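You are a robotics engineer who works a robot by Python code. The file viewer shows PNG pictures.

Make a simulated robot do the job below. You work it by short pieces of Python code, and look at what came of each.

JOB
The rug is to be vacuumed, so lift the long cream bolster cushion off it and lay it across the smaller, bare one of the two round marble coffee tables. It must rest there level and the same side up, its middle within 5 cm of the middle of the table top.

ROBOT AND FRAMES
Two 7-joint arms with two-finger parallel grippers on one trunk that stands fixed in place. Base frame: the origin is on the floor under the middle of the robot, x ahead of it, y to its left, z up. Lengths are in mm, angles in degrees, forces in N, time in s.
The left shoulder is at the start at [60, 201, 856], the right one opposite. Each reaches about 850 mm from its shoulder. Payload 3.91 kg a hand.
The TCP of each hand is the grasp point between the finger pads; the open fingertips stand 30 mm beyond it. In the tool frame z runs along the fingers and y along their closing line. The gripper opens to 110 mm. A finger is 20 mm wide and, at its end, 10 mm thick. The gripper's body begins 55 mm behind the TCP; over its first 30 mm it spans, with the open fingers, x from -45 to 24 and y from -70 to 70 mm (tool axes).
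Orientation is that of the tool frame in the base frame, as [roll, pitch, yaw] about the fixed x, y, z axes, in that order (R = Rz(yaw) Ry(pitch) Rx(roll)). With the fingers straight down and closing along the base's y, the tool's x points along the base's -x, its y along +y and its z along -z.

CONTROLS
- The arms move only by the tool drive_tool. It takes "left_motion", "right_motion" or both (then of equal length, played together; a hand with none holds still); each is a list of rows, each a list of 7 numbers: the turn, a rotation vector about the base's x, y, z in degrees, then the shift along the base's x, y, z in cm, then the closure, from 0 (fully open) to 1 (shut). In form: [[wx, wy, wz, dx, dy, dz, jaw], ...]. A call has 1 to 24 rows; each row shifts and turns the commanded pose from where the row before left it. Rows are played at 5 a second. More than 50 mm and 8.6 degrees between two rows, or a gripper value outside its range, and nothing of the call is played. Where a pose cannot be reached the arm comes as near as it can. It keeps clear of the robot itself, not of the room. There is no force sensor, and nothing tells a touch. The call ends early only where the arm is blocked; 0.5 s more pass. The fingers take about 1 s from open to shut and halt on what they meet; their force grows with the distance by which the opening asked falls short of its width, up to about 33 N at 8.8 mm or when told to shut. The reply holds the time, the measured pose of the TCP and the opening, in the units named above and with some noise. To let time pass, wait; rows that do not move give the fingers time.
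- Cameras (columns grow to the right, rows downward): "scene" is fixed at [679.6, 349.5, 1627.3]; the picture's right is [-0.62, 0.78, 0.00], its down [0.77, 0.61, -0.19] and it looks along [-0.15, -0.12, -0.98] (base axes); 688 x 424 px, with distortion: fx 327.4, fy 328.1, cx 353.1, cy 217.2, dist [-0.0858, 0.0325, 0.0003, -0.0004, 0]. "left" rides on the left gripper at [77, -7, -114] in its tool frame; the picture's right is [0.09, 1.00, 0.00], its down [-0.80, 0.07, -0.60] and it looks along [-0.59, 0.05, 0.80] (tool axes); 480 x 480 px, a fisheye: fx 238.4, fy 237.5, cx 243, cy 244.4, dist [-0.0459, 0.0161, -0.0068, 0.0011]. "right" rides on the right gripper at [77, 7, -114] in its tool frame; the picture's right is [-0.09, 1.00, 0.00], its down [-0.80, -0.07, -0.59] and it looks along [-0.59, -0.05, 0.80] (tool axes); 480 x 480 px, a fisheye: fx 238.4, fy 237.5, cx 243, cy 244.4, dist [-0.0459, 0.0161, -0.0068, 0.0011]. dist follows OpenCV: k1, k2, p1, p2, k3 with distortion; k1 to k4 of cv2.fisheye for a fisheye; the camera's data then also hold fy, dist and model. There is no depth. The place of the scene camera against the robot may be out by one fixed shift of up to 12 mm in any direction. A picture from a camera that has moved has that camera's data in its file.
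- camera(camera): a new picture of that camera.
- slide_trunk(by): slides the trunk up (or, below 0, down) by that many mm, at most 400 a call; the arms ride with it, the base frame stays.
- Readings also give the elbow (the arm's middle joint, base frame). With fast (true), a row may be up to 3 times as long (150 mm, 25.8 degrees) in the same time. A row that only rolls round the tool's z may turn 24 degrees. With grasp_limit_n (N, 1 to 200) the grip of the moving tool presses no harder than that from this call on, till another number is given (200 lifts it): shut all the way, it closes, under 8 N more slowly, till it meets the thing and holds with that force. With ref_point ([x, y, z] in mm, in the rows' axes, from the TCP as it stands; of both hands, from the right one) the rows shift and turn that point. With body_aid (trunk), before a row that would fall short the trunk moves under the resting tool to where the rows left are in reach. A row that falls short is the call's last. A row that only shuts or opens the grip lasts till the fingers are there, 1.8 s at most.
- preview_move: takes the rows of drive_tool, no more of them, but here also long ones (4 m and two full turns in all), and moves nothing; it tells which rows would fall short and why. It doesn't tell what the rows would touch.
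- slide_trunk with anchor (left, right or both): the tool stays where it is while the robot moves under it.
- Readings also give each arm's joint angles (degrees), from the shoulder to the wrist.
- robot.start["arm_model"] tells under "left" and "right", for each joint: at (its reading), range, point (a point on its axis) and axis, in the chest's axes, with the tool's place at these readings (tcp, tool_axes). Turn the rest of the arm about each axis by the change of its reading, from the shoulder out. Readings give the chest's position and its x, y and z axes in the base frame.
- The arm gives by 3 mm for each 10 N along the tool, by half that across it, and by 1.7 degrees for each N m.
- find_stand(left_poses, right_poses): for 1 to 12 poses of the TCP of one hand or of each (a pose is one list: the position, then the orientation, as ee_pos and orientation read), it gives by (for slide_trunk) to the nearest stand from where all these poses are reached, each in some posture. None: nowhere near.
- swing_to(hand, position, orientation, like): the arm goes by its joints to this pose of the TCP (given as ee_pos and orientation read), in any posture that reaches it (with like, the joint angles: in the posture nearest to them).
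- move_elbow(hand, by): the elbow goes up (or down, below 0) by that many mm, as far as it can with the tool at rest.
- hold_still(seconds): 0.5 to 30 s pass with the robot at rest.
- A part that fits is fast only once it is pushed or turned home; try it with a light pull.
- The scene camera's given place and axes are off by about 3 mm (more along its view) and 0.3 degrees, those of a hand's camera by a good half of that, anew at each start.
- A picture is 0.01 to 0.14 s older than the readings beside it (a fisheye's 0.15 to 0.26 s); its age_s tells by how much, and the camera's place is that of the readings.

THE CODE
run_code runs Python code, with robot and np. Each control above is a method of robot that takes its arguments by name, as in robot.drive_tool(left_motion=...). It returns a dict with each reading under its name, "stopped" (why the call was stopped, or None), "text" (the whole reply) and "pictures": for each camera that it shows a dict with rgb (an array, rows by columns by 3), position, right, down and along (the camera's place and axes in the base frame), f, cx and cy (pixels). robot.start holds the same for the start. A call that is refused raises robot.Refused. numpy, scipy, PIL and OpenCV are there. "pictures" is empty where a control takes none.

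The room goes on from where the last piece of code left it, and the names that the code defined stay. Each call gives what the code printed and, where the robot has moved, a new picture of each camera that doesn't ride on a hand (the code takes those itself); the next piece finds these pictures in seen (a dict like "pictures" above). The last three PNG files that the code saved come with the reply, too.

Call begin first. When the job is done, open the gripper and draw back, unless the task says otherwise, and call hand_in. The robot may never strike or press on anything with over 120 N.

Request:
begin()

```text
The code runs in /workdir/runs/start0.
clock: 0.0
left_ee_pos: [355.8, 421.5, 827.9]
left_orientation: [-180.0, -0.1, 180.0]
left_grip_width: 110.1
left_joint angles: [21.9, 5.6, -5.0, 103.4, -19.5, 63.1, -19.2]
left_elbow: [93.0, 330.0, 1168.1]
right_ee_pos: [443.3, 40.3, 752.8]
right_orientation: [-180.0, -0.1, 180.0]
right_grip_width: 110.0
right_joint angles: [-40.7, 47.1, -9.8, 89.5, -11.6, 55.5, 40.9]
right_elbow: [247.0, -128.9, 1127.9]
trunk travel left (down, up): [-300.0, 290.0]
chest position: [1.6, -0.3, 862.9]
chest axes: [[1.0, -0.0004, -0.0016], [0.0004, 1.0, -0.0011], [0.0016, 0.0011, 1.0]]
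at 0 s; pictures: scene
```

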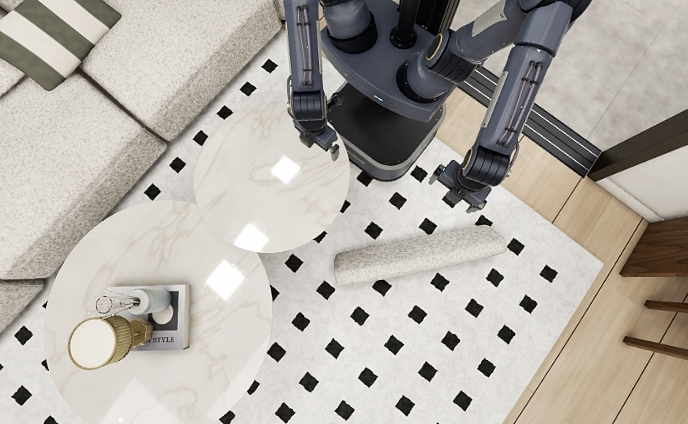

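```python
from PIL import Image
import cv2, json
print(robot.start.keys())
print(robot.start['arm_model'])
def cam(n):
    r=robot.camera(camera=n); return r['pictures'][n]
P={}
for n in ['scene','left','right']:
    P[n]=cam(n)
    print(n,{k:v for k,v in P[n].items() if k!='rgb'})
    im=Image.fromarray(P[n]['rgb']); im=im.resize((im.width*2,im.height*2),Image.LANCZOS); im.save(n+'.png')
```

```text
dict_keys(['stopped', 'text', 'clock', 'left_ee_pos', 'left_orientation', 'left_grip_width', 'left_joint angles', 'left_elbow', 'right_ee_pos', 'right_orientation', 'right_grip_width', 'right_joint angles', 'right_elbow', 'trunk travel left (down, up)', 'chest position', 'chest axes', 'pictures', 'arm_model'])
{'left': {'at': [21.93, 5.57, -4.96, 103.4, -19.54, 63.06, -19.16], 'range': [[-129.0, 129.0], [-84.0, 118.0], [-147.0, 147.0], [2.0, 152.0], [-164.0, 164.0], [-115.0, 115.0], [-172.0, 172.0]], 'point': [[58.9, 145.4, -158.7], [58.7, 200.5, -7.5], [67.6, 238.4, 86.1], [88.6, 327.0, 304.6], [172.8, 356.2, 259.6], [351.7, 418.4, 163.9], [351.8, 418.5, 93.9]], 'axis': [[-0.0015, 0.3419, 0.9398], [-0.373, 0.8718, -0.3177], [-0.0885, -0.3743, -0.9231], [-0.4515, 0.8411, -0.2978], [-0.8432, -0.2931, 0.4507], [-0.3279, 0.9447, 0.0008], [-0.0023, -0.0016, 1.0]], 'slides': [False, False, False, False, False, False, False], 'tcp': [352.1, 418.7, -41.1], 'tool_axes': [[-1.0, 0.0004, -0.0023], [0.0004, 1.0, 0.0016], [0.0023, 0.0016, -1.0]]}, 'right': {'at': [-40.73, 47.11, -9.77, 89.53, -11.56, 55.52, 40.9], 'range': [[-129.0, 129.0], [-84.0, 118.0], [-147.0, 147.0], [2.0, 152.0], [-164.0, 164.0], [-115.0, 115.0], [-172.0, 172.0]], 'point': [[58.9, -147.0, -159.0], [58.7, -202.4, -7.9], [114.8, -180.6, 73.7], [245.9, -129.8, 264.0], [308.2, -75.8, 207.7], [440.7, 38.8, 88.0], [440.8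, 38.9, 18.0]], 'axis': [[0.0015, 0.344, -0.939], [-0.6529, 0.7116, 0.2596], [0.5539, 0.2147, 0.8044], [-0.5558, 0.8147, 0.1652], [0.6244, 0.5403, -0.5641], [-0.6545, 0.7561, -0.0003], [0.002, 0.0014, -1.0]], 'slides': [False, False, False, False, False, False, False], 'tcp': [441.1, 39.1, -117.0], 'tool_axes': [[-1.0, 0.0003, -0.002], [0.0003, 1.0, 0.0014], [0.002, 0.0014, -1.0]]}}
scene {'position': array([ 679.6,  349.5, 1627.3]), 'right': array([-0.6214,  0.7835,  0.    ]), 'down': array([ 0.7699,  0.6107, -0.1854]), 'along': array([-0.1453, -0.1152, -0.9827]), 'f': 327.4, 'cx': 353.1, 'cy': 217.2, 'fy': 328.1, 'dist': array([-0.0858,  0.0325,  0.0003, -0.0004,  0.    ]), 'model': 'radial', 'age_s': 0.044}
left {'position': array([279.7, 414.8, 942.3]), 'right': array([-8.800e-02,  9.961e-01,  6.000e-04]), 'down': array([0.8009, 0.0704, 0.5947]), 'along': array([ 0.5924,  0.0527, -0.804 ]), 'f': 238.4, 'cx': 243.0, 'cy': 244.4, 'fy': 237.5, 'dist': array([-0.0459,  0.0161, -0.0068,  0.0011]), 'model': 'fisheye', 'age_s': 0.18}
right {'position': array([367.7,  46.4, 867.6]), 'right': array([ 0.0871,  0.9962, -0.0014]), 'down': array([ 0.8021, -0.0693,  0.5932]), 'along': array([ 0.5908, -0.0528, -0.8051]), 'f': 238.4, 'cx': 243.0, 'cy': 244.4, 'fy': 237.5, 'dist': array([-0.0459,  0.0161, -0.0068,  0.0011]), 'model': 'fisheye', 'age_s': 0.201}
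at 0 s; pictures: scene.png, left.png, right.png
```

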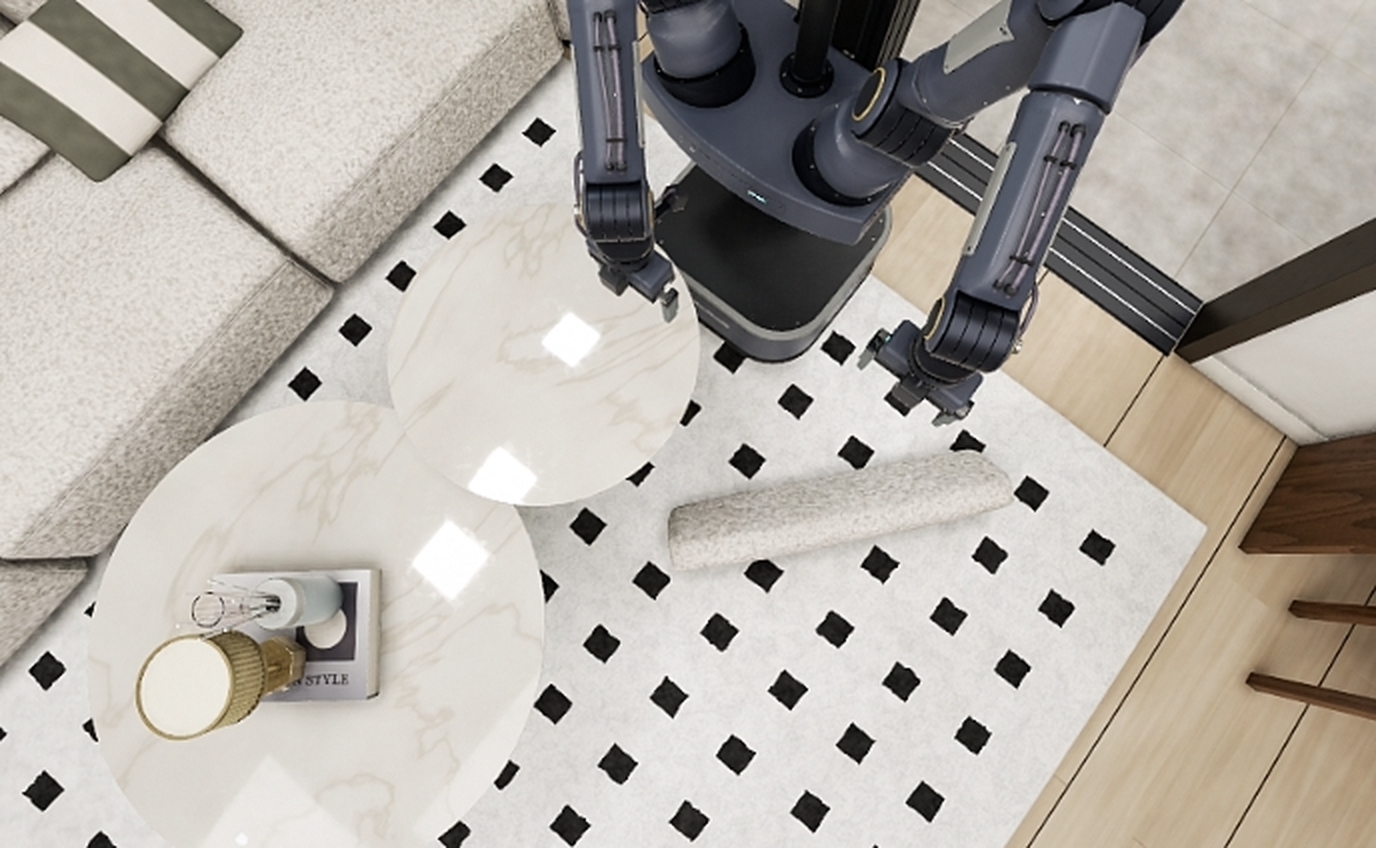

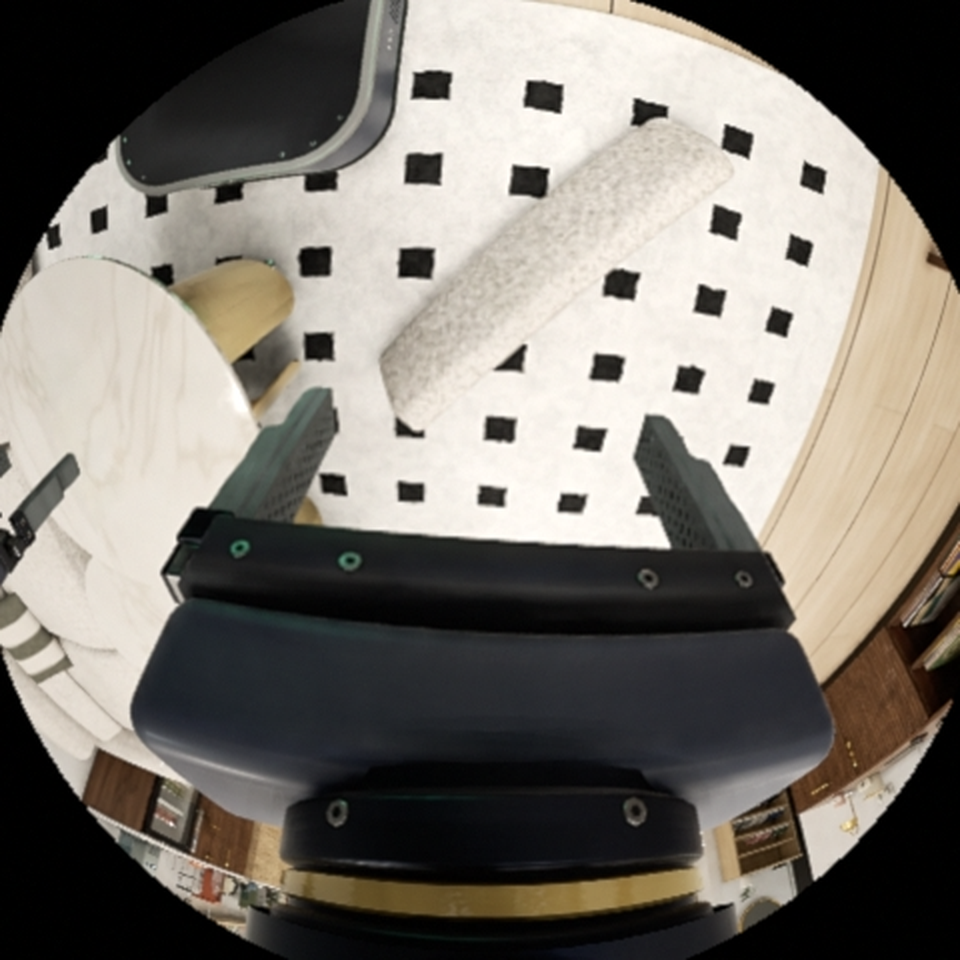

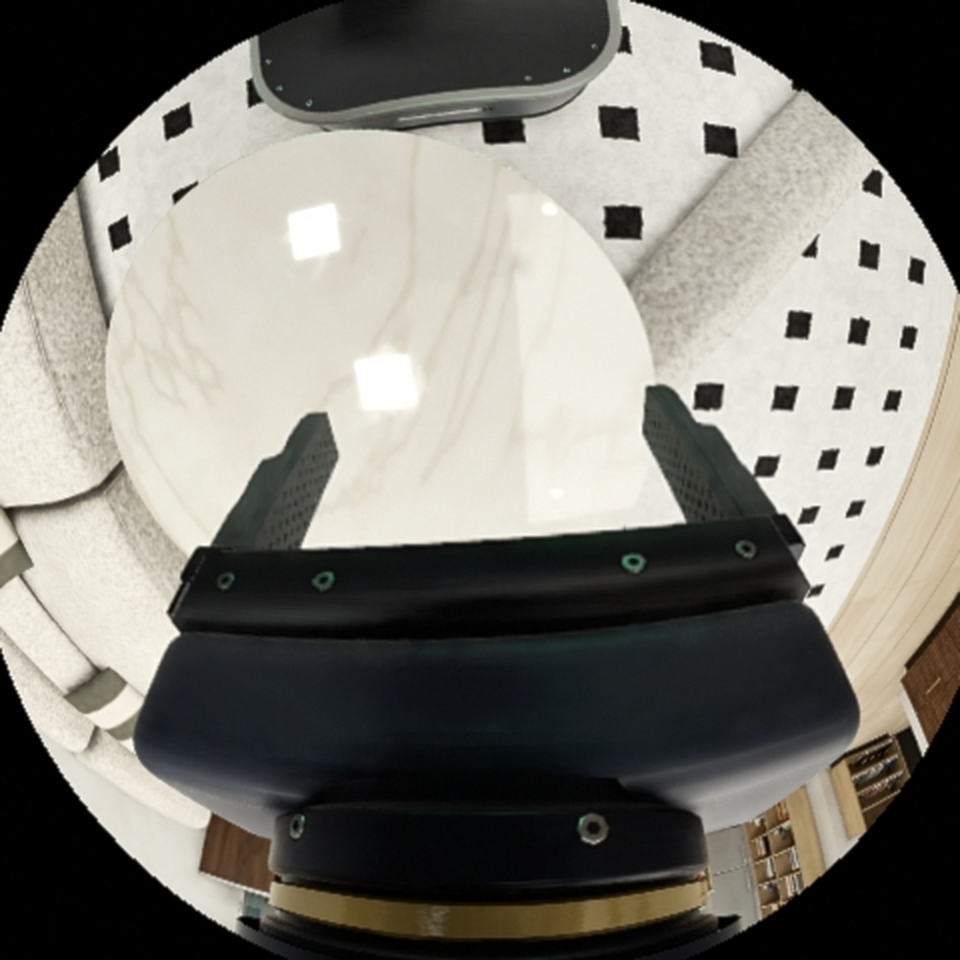

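```python
def Kof(p): return np.array([[p['f'],0,p['cx']],[0,p.get('fy',p['f']),p['cy']],[0,0,1.]])
def Rof(p):
    R=np.array([p['right'],p['down'],p['along']]).T
    u,s,vt=np.linalg.svd(R); return u@vt
def ray(p,uv):
    uv=np.array(uv,float).reshape(-1,1,2)
    if p['model']=='fisheye':
        x=(uv[:,0,0]-p['cx'])/p['f']; y=(uv[:,0,1]-p['cy'])/p['fy']
        td=np.hypot(x,y); k=p['dist']; t=td.copy()
        for i in range(20):
            t=td/(1+k[0]*t**2+k[1]*t**4+k[2]*t**6+k[3]*t**8)
        s=np.sin(t)/np.maximum(td,1e-9)
        d=np.stack([x*s,y*s,np.cos(t)],1)
    else:
        n=cv2.undistortPoints(uv,Kof(p),np.array(p['dist'])).reshape(-1,2)
        d=np.c_[n,np.ones(len(n))]; d/=np.linalg.norm(d,axis=1)[:,None]
    return d@Rof(p).T
def proj(p,X):
    X=np.array(X,float).reshape(-1,3); c=(X-p['position'])@Rof(p)
    if p['model']=='fisheye':
        r=np.hypot(c[:,0],c[:,1]); t=np.arctan2(r,c[:,2]); k=p['dist']
        td=t*(1+k[0]*t**2+k[1]*t**4+k[2]*t**6+k[3]*t**8)
        return np.c_[p['cx']+p['f']*td*c[:,0]/r,p['cy']+p['fy']*td*c[:,1]/r]
    return cv2.projectPoints(c,np.zeros(3),np.zeros(3),Kof(p),np.array(p['dist']))[0].reshape(-1,2)
def onz(p,uv,z):
    d=ray(p,uv); return p['position']+d*((z-p['position'][2])/d[:,2])[:,None]
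def tri(obs):
    A=np.zeros((3,3));b=np.zeros(3);L=[]
    for p,uv in obs:
        d=ray(p,uv)[0];M=np.eye(3)-np.outer(d,d);A+=M;b+=M@p['position'];L.append((M,p['position']))
    X=np.linalg.solve(A,b); return X,[round(float(np.linalg.norm(M@(X-o))),1) for M,o in L]
np.set_printoptions(precision=1,suppress=True)
def ortho(p,z,x0,x1,y0,y1,res=1.5):
    xs=np.arange(x1,x0,-res); ys=np.arange(y1,y0,-res)
    X,Y=np.meshgrid(xs,ys,indexing='ij')
    uv=proj(p,np.c_[X.ravel(),Y.ravel(),np.full(X.size,z)]).reshape(X.shape+(2,)).astype(np.float32)
    im=cv2.remap(p['rgb'],uv[...,0],uv[...,1],cv2.INTER_CUBIC).copy()
    for x in range(int(np.ceil(x0/100))*100,int(x1),100):
        r=int((x1-x)/res); cv2.line(im,(0,r),(im.shape[1],r),(255,0,0),1); cv2.putText(im,str(x),(2,r-2),0,.4,(0,0,255),1)
    for y in range(int(np.ceil(y0/100))*100,int(y1),100):
        c=int((y1-y)/res); cv2.line(im,(c,0),(c,im.shape[0]),(255,0,0),1); cv2.putText(im,str(y),(c+2,12),0,.4,(0,0,255),1)
    return im
s=P['scene']
print(onz(s,np.array([[670,510],[675,570],[975,452],[1016,495]])/2,60))
print(onz(P['left'],np.array([[382,358],[415,428],[660,120],[735,170]])/2,60))
from scipy.optimize import least_squares
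ts=np.array([[388,380],[400,310],[450,240],[540,202],[680,265],[699,350],[685,420],[640,470],[540,505],[470,494],[410,440]])/2
tr=np.array([[108,350],[130,260],[200,180],[280,140],[360,130],[450,143],[540,185],[610,262],[652,360],[130,480]])/2
def res(q):
    return np.r_[np.linalg.norm(onz(s,ts,q[2])[:,:2]-q[:2],axis=1)-q[3],np.linalg.norm(onz(P['right'],tr,q[2])[:,:2]-q[:2],axis=1)-q[3]]
o=least_squares(res,[500,-50,450,280]);print(o.x,o.fun)
Image.fromarray(np.hstack([ortho(s,60,-100,1000,-100,900),ortho(P['left'],60,-100,1000,-100,900)])).save('o.png')
```

```text
[[645.1 211.9  60. ]
 [747.3 309.6  60. ]
 [ 71.5 710.9  60. ]
 [ 95.6 851.4  60. ]]
[[624.2 237.9  60. ]
 [781.9 307.7  60. ]
 [ 76.5 711.8  60. ]
 [131.4 879.3  60. ]]
[ 574.4 -105.1  515.8  281.6] [ 2.6 -1.8  2.7  8.3  8.9 -3.5  3.7 -1.1 -4.2  1.8  0.2 -7.6 -1.5 -2.4
 -2.1 -3.2 -1.9  1.2 -0.5  1.  -0.6]
at 0 s; pictures: o.png
```

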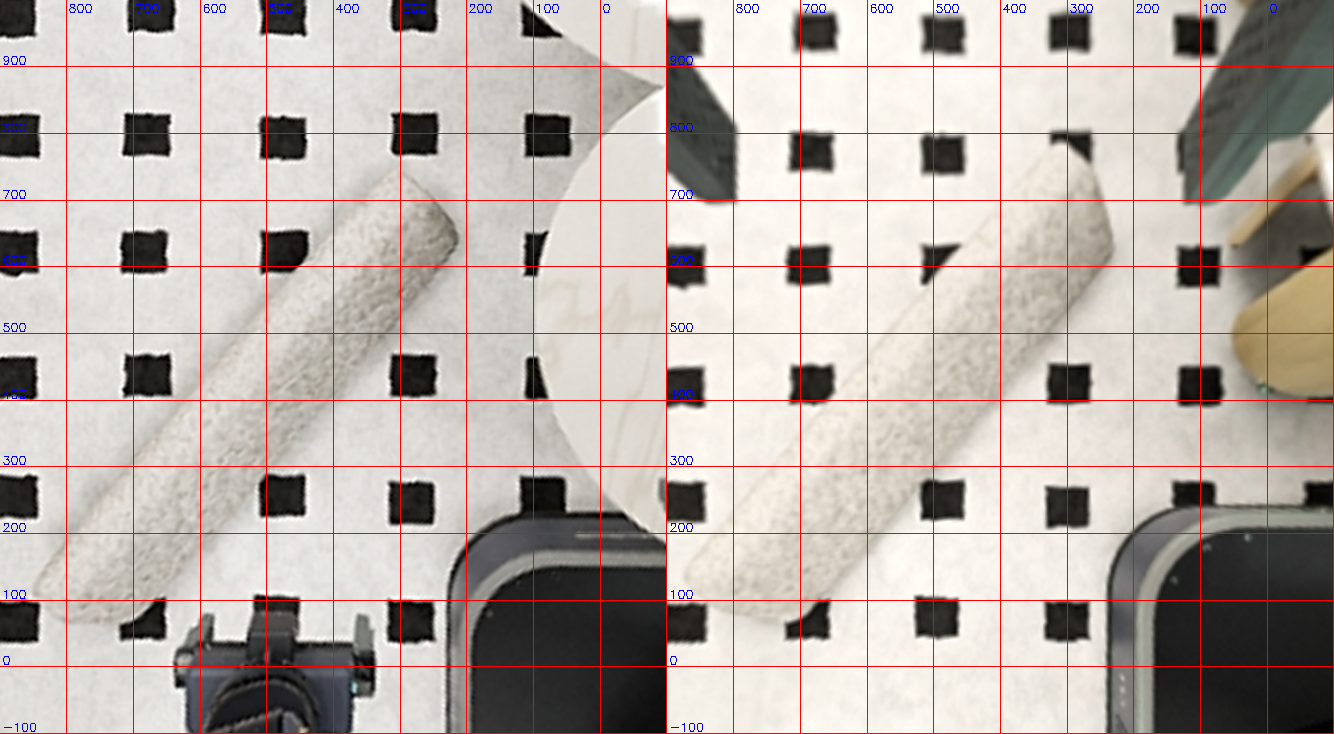

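```python
from scipy.spatial.transform import Rotation as Rot
ST=dict(robot.start)
JAW={'left':0.,'right':0.}
def upd(r):
    for k,v in r.items():
        if k not in('pictures','text'): ST[k]=v
    return r
def pose(h): return np.array(ST[h+'_ee_pos'],float),Rot.from_euler('xyz',ST[h+'_orientation'],degrees=True)
def show(r=None):
    for k in ['clock','left_ee_pos','left_orientation','left_grip_width','left_joint angles','left_elbow','right_ee_pos','right_orientation','right_grip_width','right_joint angles','right_elbow','trunk travel left (down, up)','stopped']:
        print(k,ST.get(k))
def down(yaw,tilt=0):
    # fingers down, turned by yaw about z; tilt about tool y
    return Rot.from_euler('z',yaw,degrees=True)*Rot.from_euler('y',tilt,degrees=True)*Rot.from_euler('xyz',[180,0,180],degrees=True)
def eul(R): return [float(x) for x in R.as_euler('xyz',degrees=True)]
def rows_to(h,p,R=None,step=35,astep=6,jaw=None,n=None):
    p0,R0=pose(h)
    if R is None: R=R0
    dp=np.array(p,float)-p0; w=(R*R0.inv()).as_rotvec(degrees=True)
    if n is None: n=max(1,int(np.ceil(max(np.linalg.norm(dp)/step,np.linalg.norm(w)/astep))))
    j=JAW[h] if jaw is None else jaw
    return [[*map(float,w/n),*map(float,dp/n/10),float(j)] for i in range(n)]
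def go(h,p,R=None,step=35,astep=6,jaw=None,**kw):
    rows=rows_to(h,p,R,step,astep,jaw)
    if jaw is not None: JAW[h]=jaw
    for i in range(0,len(rows),24):
        r=upd(robot.drive_tool(**{h+'_motion':rows[i:i+24]},**kw))
        if r['stopped']: print('STOPPED',r['stopped'],r['text']); break
    print(h,ST[h+'_ee_pos'],ST[h+'_orientation'],ST[h+'_grip_width'],ST[h+'_joint angles'],'elbow',ST[h+'_elbow'],ST['trunk travel left (down, up)'])
    return r
def snap(n,name=None,sc=2):
    p=cam(n); im=Image.fromarray(p['rgb']); im.resize((im.width*sc,im.height*sc),Image.LANCZOS).save((name or n)+'.png'); return p
print(robot.find_stand(left_poses=[[390,525,80]+eul(down(-40))])['text'])
print(robot.find_stand(left_poses=[[390,525,80]+eul(down(-40)),[574,-105,600]+eul(down(-90))])['text'])
print(robot.find_stand(left_poses=[[574,-105,600]+eul(down(-90))])['text'])
print(robot.find_stand(right_poses=[[620,330,80]+eul(down(50))])['text'])
print(robot.preview_move(left_motion=rows_to('left',[330,575,520],down(-40)))['text'])
```

```text
by: -300.0
by: None
by: None
by: None
every row is in reach
at 0 s; pictures: scene
```

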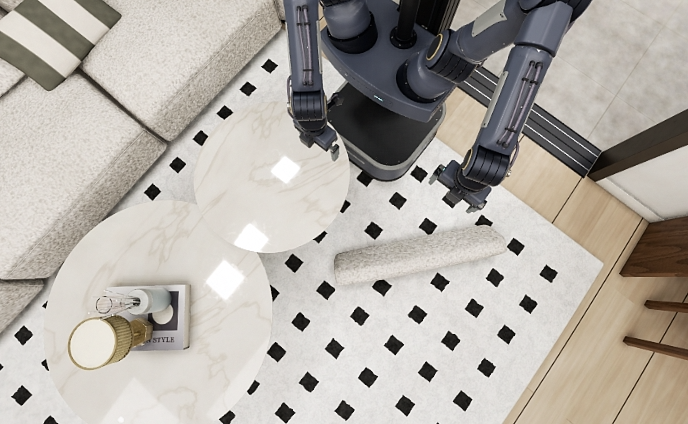

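```python
go('left',[330,575,520],down(-40))
L1=snap('left','l1')
go('left',[330,575,400],down(-40,25))
L2=snap('left','l2')
```

```text
left [327.8, 573.8, 518.3] [-179.8, 0.1, 140.0] 110.1 [55.0, 49.8, -1.5, 85.6, -20.2, 29.5, -79.5] elbow [207.7, 472.9, 990.8] [-300.0, 290.0]
left [328.7, 574.7, 402.8] [179.7, -25.0, 140.0] 110.1 [34.5, 76.6, -27.2, 69.5, -28.0, 30.4, -52.2] elbow [332.8, 404.6, 863.3] [-300.0, 290.0]
at 4 s; pictures: scene, l1.png, l2.png
```

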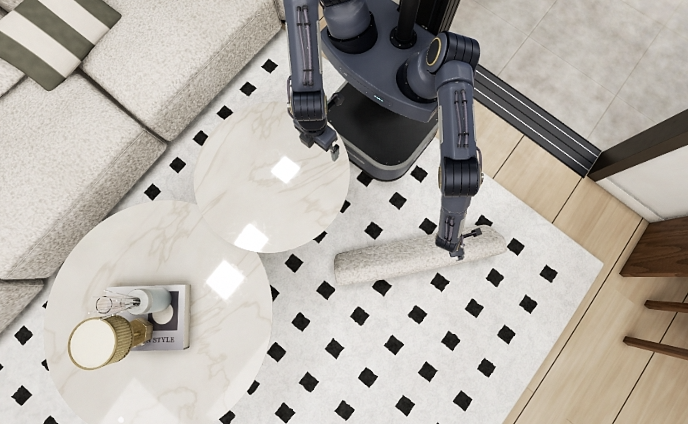

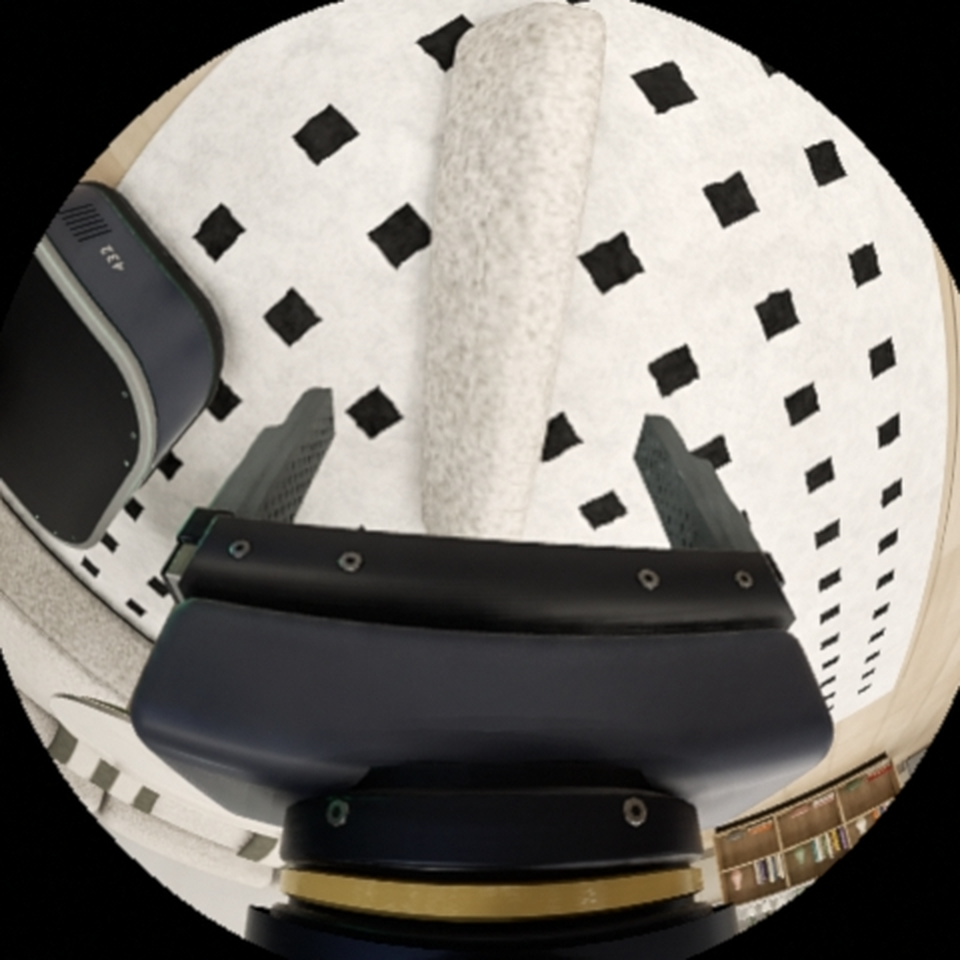

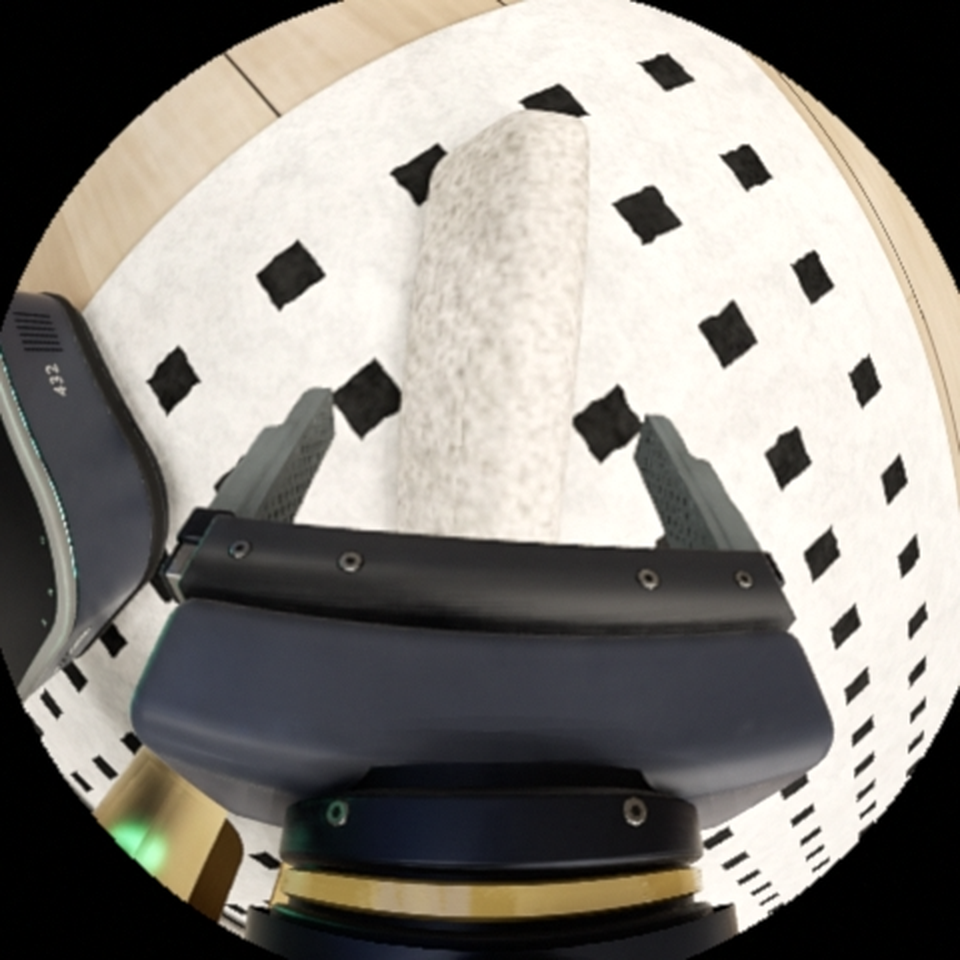

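```python
U=np.array([np.cos(np.radians(-40)),np.sin(np.radians(-40)),0]); V=np.array([-U[1],U[0],0]); C=np.array([390,525,0.]); Z=np.array([0,0,1.])
VS=[]
for i,(u,v,z) in enumerate([(-40,-130,370),(-40,-60,370),(-40,0,370),(-40,60,380),(-40,120,400)]):
    r=go('left',C+u*U+v*V+z*Z,down(-40,25)); upd(robot.hold_still(seconds=0.5))
    VS.append(snap('left','v%d'%(i//2)))
```

```text
left [274.7, 449.9, 367.8] [-179.7, -25.1, 139.8] 110.1 [18.8, 84.9, -35.3, 90.2, -26.6, 12.0, -34.2] elbow [379.4, 310.5, 847.1] [-300.0, 290.0]
left [323.6, 504.2, 371.1] [180.0, -25.0, 140.0] 110.1 [26.8, 82.1, -30.1, 76.2, -27.8, 24.2, -41.9] elbow [360.1, 357.4, 848.1] [-300.0, 290.0]
left [361.0, 552.1, 368.7] [-179.9, -25.0, 140.0] 110.1 [33.3, 83.3, -25.5, 61.1, -27.3, 34.7, -49.5] elbow [341.4, 388.7, 827.6] [-300.0, 290.0]
left [395.9, 596.3, 380.0] [-179.8, -25.0, 139.9] 110.1 [38.2, 85.9, -21.7, 44.3, -25.9, 46.2, -57.6] elbow [322.6, 407.1, 805.9] [-300.0, 290.0]
left [439.2, 641.0, 397.9] [-179.9, -25.0, 139.9] 110.1 [44.3, 97.1, -18.4, 9.6, -23.8, 66.1, -68.7] elbow [299.2, 406.1, 735.7] [-300.0, 290.0]
at 13 s; pictures: scene, v0.png, v1.png, v2.png
```

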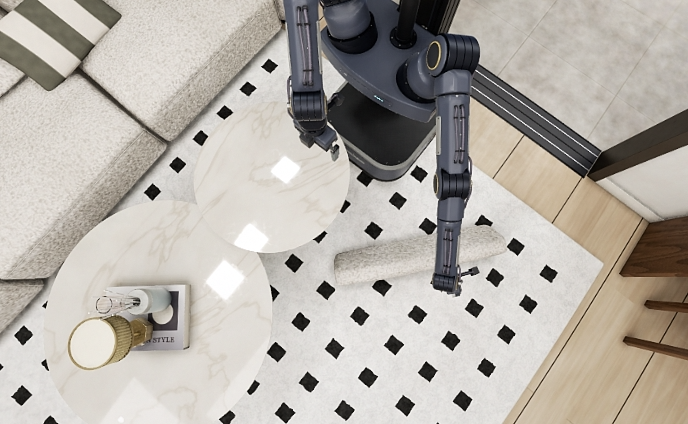

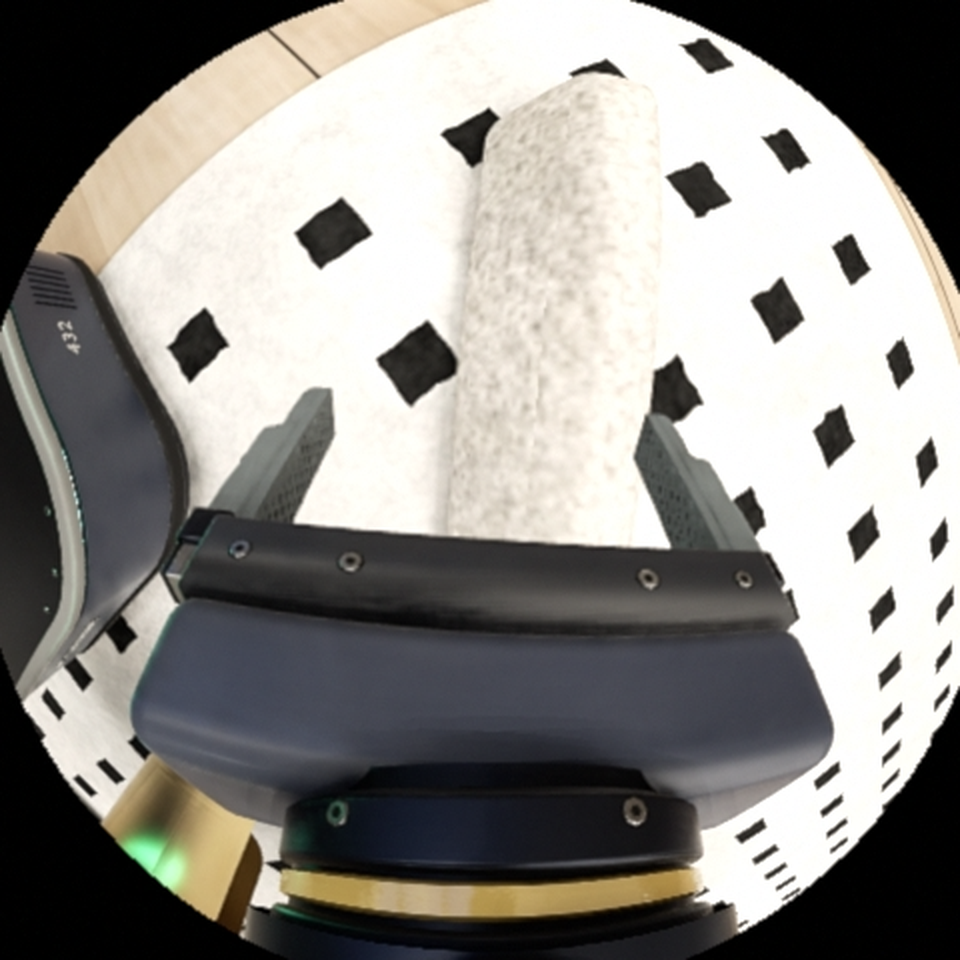

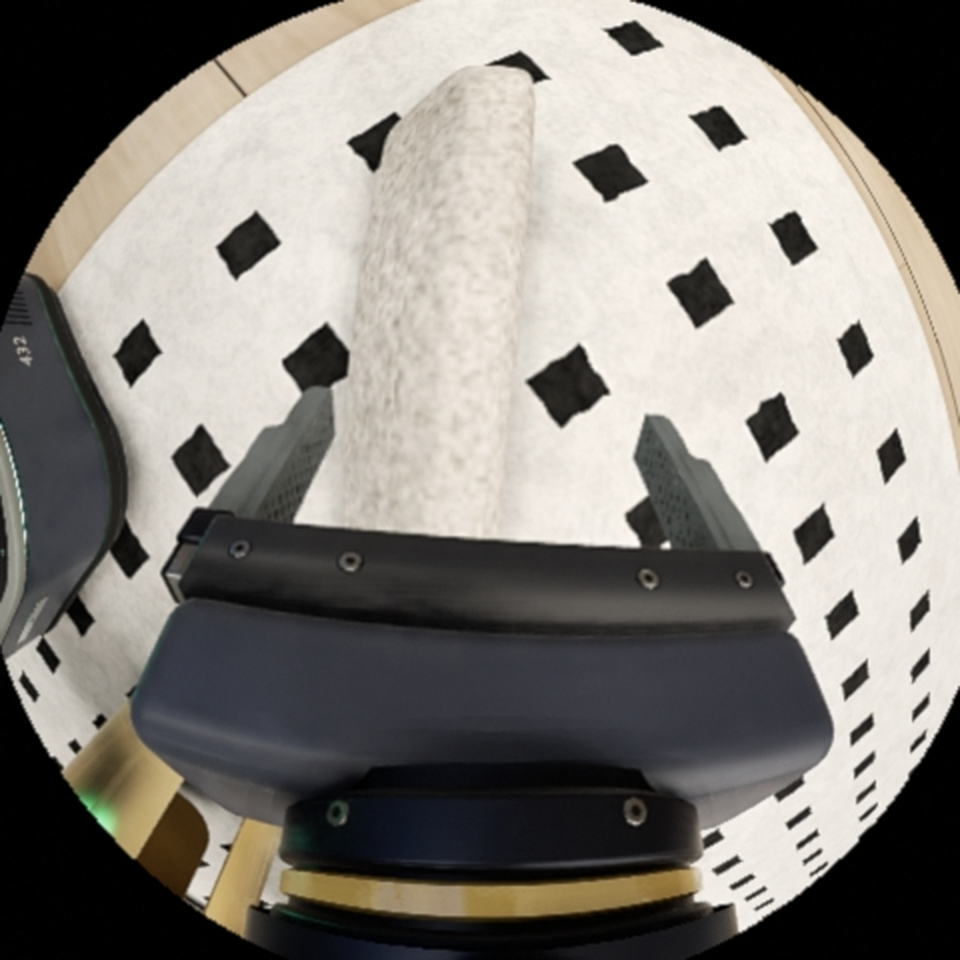

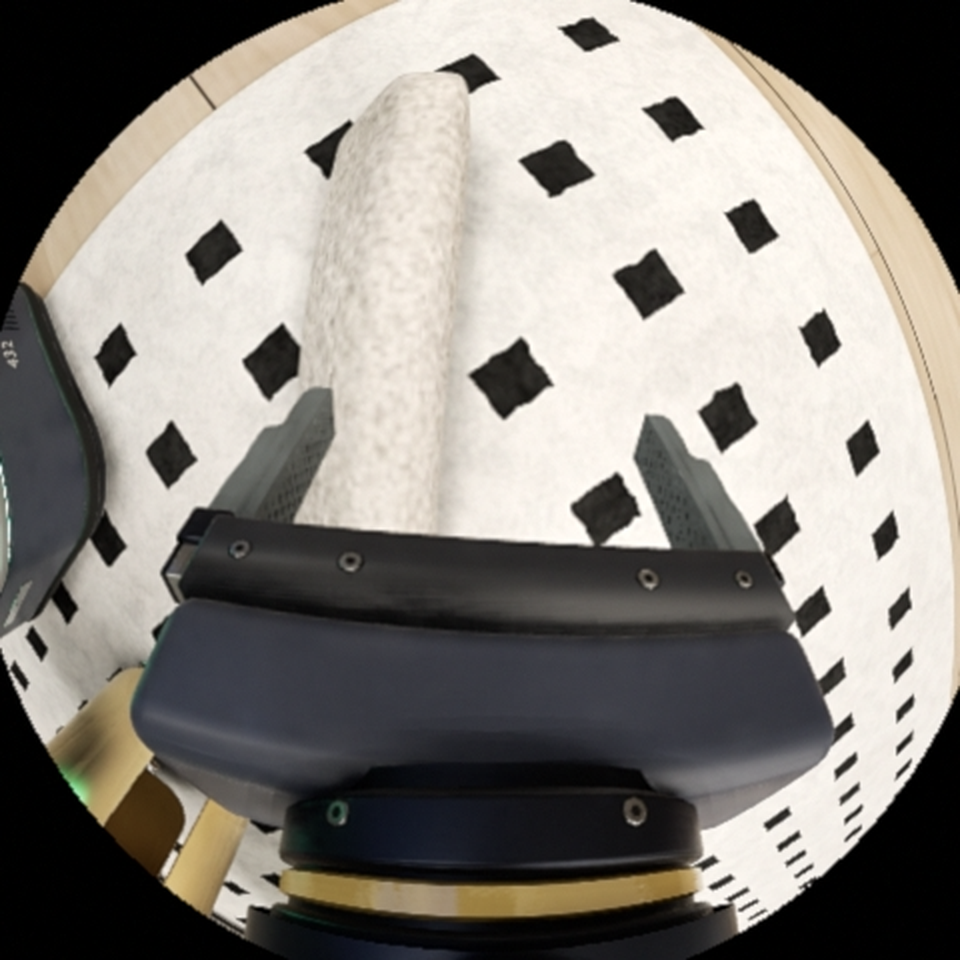

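```python
import matplotlib
```

```text
Traceback (most recent call last):
  File "code6", line 2, in <module>
    import matplotlib
ModuleNotFoundError: No module named 'matplotlib'
at 13 s; pictures: none, as the robot has not moved
```

```python
def hp(p):
    g=cv2.cvtColor(p['rgb'],cv2.COLOR_RGB2GRAY).astype(np.float32)
    g=np.maximum(g,150)
    a=cv2.GaussianBlur(g,(0,0),0.7)-cv2.GaussianBlur(g,(0,0),3)
    return a/np.sqrt(cv2.GaussianBlur(a*a,(0,0),5)+1.0)
def samp(p,img,X):
    uv=proj(p,X.reshape(-1,3)).reshape(X.shape[:-1]+(2,)).astype(np.float32)
    return cv2.remap(img,uv[...,0],uv[...,1],cv2.INTER_LINEAR)
def section(views,u0,u1,pairs,vr=(-130,130),zr=(-20,240)):
    H=[hp(p) for p in views]
    us=np.arange(u0,u1,1.5); vs=np.arange(*vr,1.); zs=np.arange(*zr,1.)
    out=np.zeros((len(zs),len(vs)))
    for k,z in enumerate(zs):
        X=C+us[:,None,None]*U+vs[None,:,None]*V+z*Z
        S=[samp(p,h,X) for p,h in zip(views,H)]
        for i,j in pairs:
            out[k]+=(S[i]*S[j]).mean(0)/np.sqrt((S[i]**2).mean(0)*(S[j]**2).mean(0)+1e-6)/len(pairs)
    return out,vs,zs
def secimg(out,vs,zs,sc=3):
    o=cv2.GaussianBlur(out,(0,0),1.0)
    im=cv2.applyColorMap(np.clip(o*255/0.7,0,255).astype(np.uint8)[::-1],cv2.COLORMAP_INFERNO)[...,::-1]
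    im=cv2.resize(im,None,fx=sc,fy=sc).copy()
    for v in range(-200,200,20):
        c=int((v-vs[0])*sc); cv2.line(im,(c,0),(c,im.shape[0]),(0,110,110),1); cv2.putText(im,str(v),(c+2,12),0,.4,(255,255,255),1)
    for z in range(0,300,20):
        r=int((zs[-1]-z)*sc); cv2.line(im,(0,r),(im.shape[1],r),(0,110,110),1); cv2.putText(im,str(z),(2,r-2),0,.4,(255,255,255),1)
    return im
prs=[(0,1),(1,2),(2,3),(3,4),(0,2),(1,3),(2,4)]
a=section(VS,-140,-40,prs); b=section(VS,-290,-190,prs)
Image.fromarray(np.hstack([secimg(*a),secimg(*b)])).save('sec.png')
```

```text
at 13 s; pictures: sec.png
```

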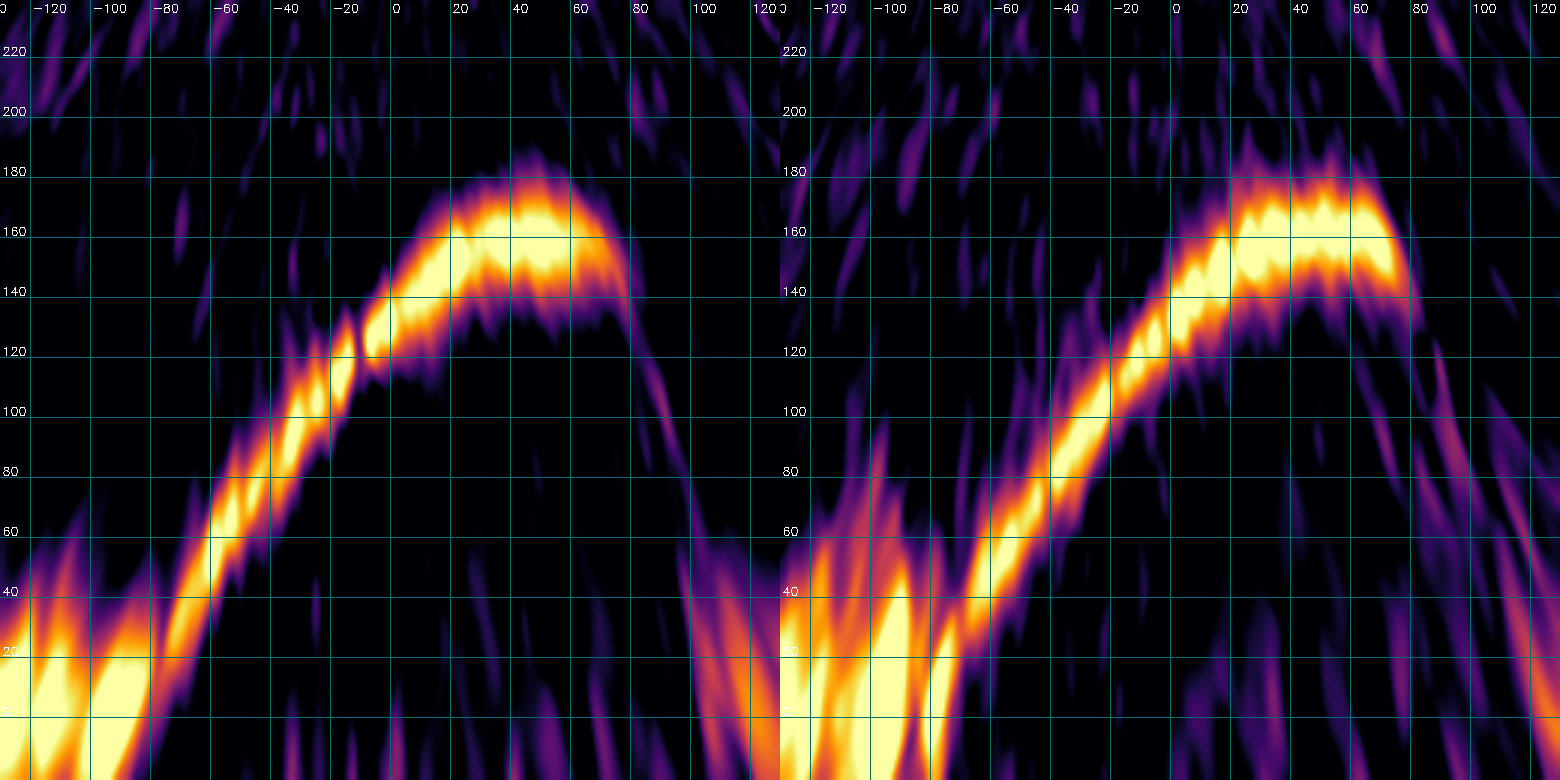

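```python
go('left',C+0*U+0*V+560*Z,down(-40,0))
print(robot.preview_move(right_motion=rows_to('right',[400,-330,1000],down(0)))['text'])
go('right',[443,-20,850],down(0))
upd(robot.hold_still(seconds=0.5)); R1=snap('right','r1')
go('right',[400,-330,1000],down(0))
upd(robot.hold_still(seconds=0.5)); R2=snap('right','r2')
```

```text
left [387.0, 525.9, 561.9] [-180.0, 0.2, 139.8] 110.1 [41.9, 45.8, -6.0, 87.9, -17.5, 33.0, -72.2] elbow [240.1, 434.7, 1021.1] [-300.0, 290.0]
every row is in reach
right [443.7, -19.7, 849.3] [-179.9, -0.1, 180.0] 110.0 [-39.0, 33.4, -10.7, 89.0, -12.4, 68.7, 35.2] elbow [202.3, -186.4, 1162.3] [-300.0, 290.0]
right [399.1, -331.9, 1001.3] [179.9, 0.0, 180.0] 110.0 [-18.4, 4.9, -21.5, 79.8, -18.1, 94.3, -4.6] elbow [87.9, -308.5, 1175.7] [-300.0, 290.0]
at 21 s; pictures: scene, r1.png, r2.png
```

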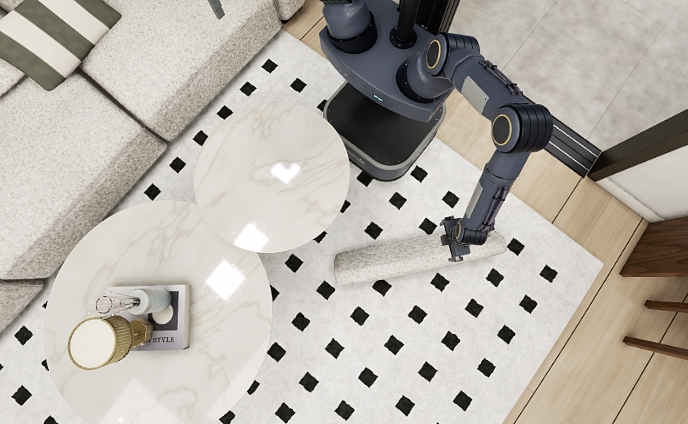

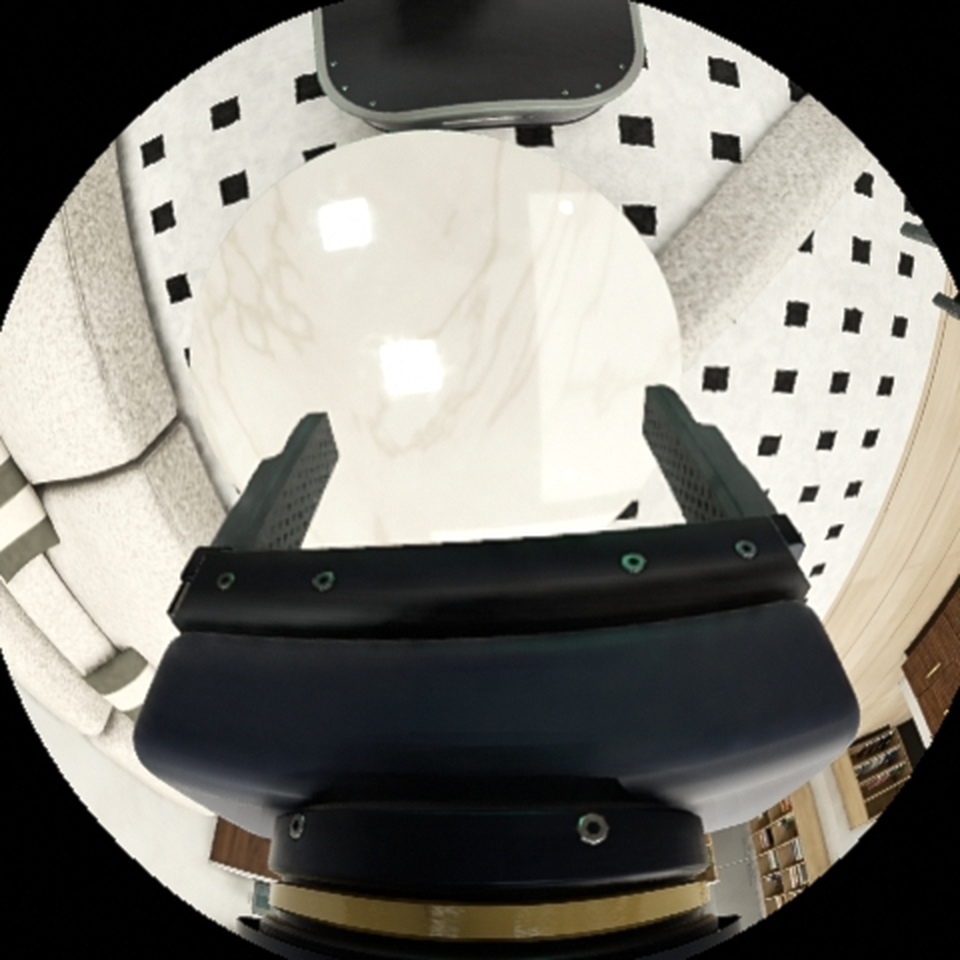

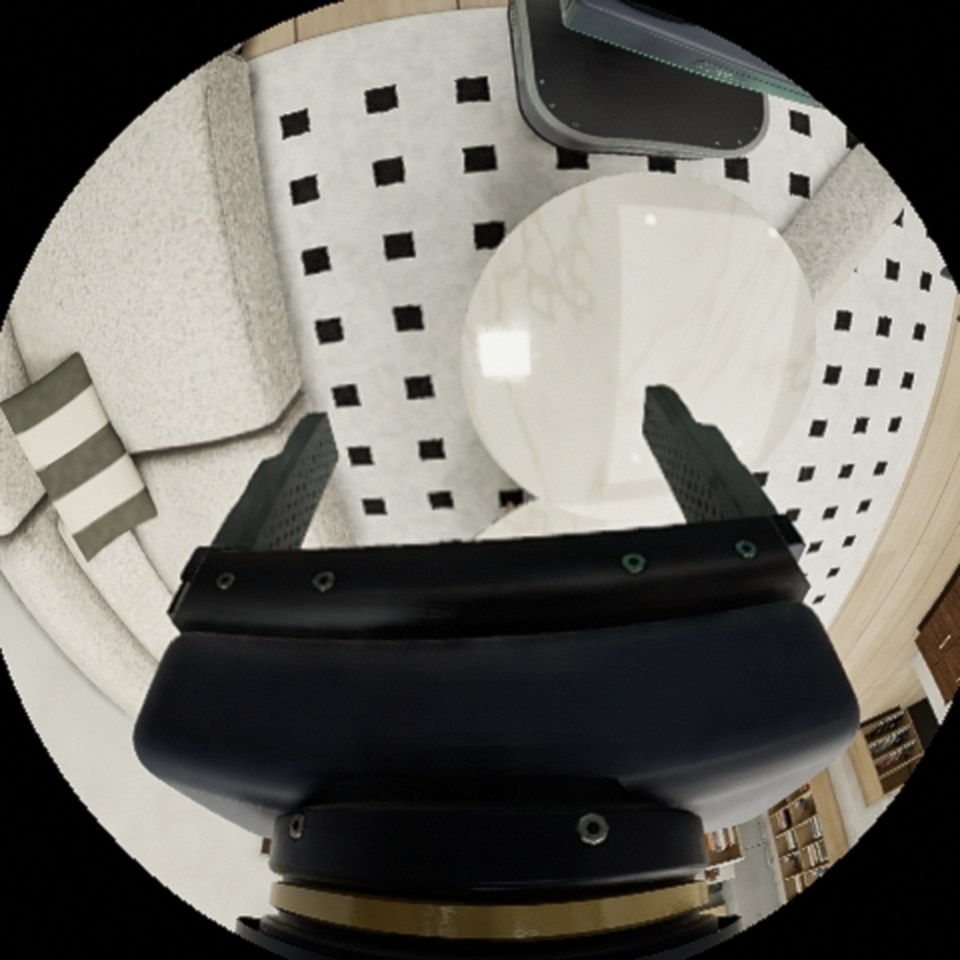

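```python
S2=seen['scene']
t2=np.array([[463,360],[470,295],[490,250],[530,205],[580,180],[640,171],[700,181],[745,205],[780,237],[808,290],[816,350],[480,435],[505,472],[535,496]])/2
t1=np.array([[190,350],[194,290],[250,195],[330,146],[420,130],[490,136],[560,160],[625,207],[660,255],[679,320],[682,365],[205,420],[235,485]])/2
def res(q):
    return np.concatenate([np.linalg.norm(onz(p,t,q[2])[:,:2]-q[:2],axis=1)-q[3] for p,t in [(R1,t1),(R2,t2),(P['right'],tr)]])
o=least_squares(res,[500,-50,450,280]);print(o.x,o.fun); TB=o.x
def circ(p,q,sc=2):
    im=cv2.resize(p['rgb'],None,fx=sc,fy=sc,interpolation=cv2.INTER_CUBIC)
    a=np.linspace(0,2*np.pi,60); X=np.c_[q[0]+q[3]*np.cos(a),q[1]+q[3]*np.sin(a),a*0+q[2]]
    for u,v in proj(p,np.r_[X,[q[:3]]]): cv2.circle(im,(int((u+.5)*sc),int((v+.5)*sc)),1,(255,0,0),-1)
    return im
Image.fromarray(circ(S2,TB)).save('a.png'); Image.fromarray(np.hstack([circ(R1,TB),circ(R2,TB)])).save('b.png')
for h in ['left','right']:
  for yaw in [-130,-90,-40,0,50]:
    print(h,yaw,robot.find_stand(**{h+'_poses':[[574,-105,650]+eul(down(yaw))]})['text'])
```

```text
[ 573.8 -102.6  513.6  281.7] [-1.3  5.8  6.6  2.1 -1.9 -1.1  2.   5.8  6.6  1.9  0.6 -7.2  0.8 -5.5
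  0.1  4.   6.8  3.4 -1.  -3.4 -5.3 -3.2 -1.4  2.6 -2.7  0.2  0.6 -4.1
  0.6 -1.7 -2.4 -4.2 -3.6 -0.9 -2.8 -1.1  4.5]
left -130 by: 0.0
left -90 by: 0.0
left -40 by: 0.0
left 0 by: 0.0
left 50 by: 0.0
right -130 by: 0.0
right -90 by: 0.0
right -40 by: 0.0
right 0 by: 0.0
right 50 by: 0.0
at 21 s; pictures: scene, a.png, b.png
```

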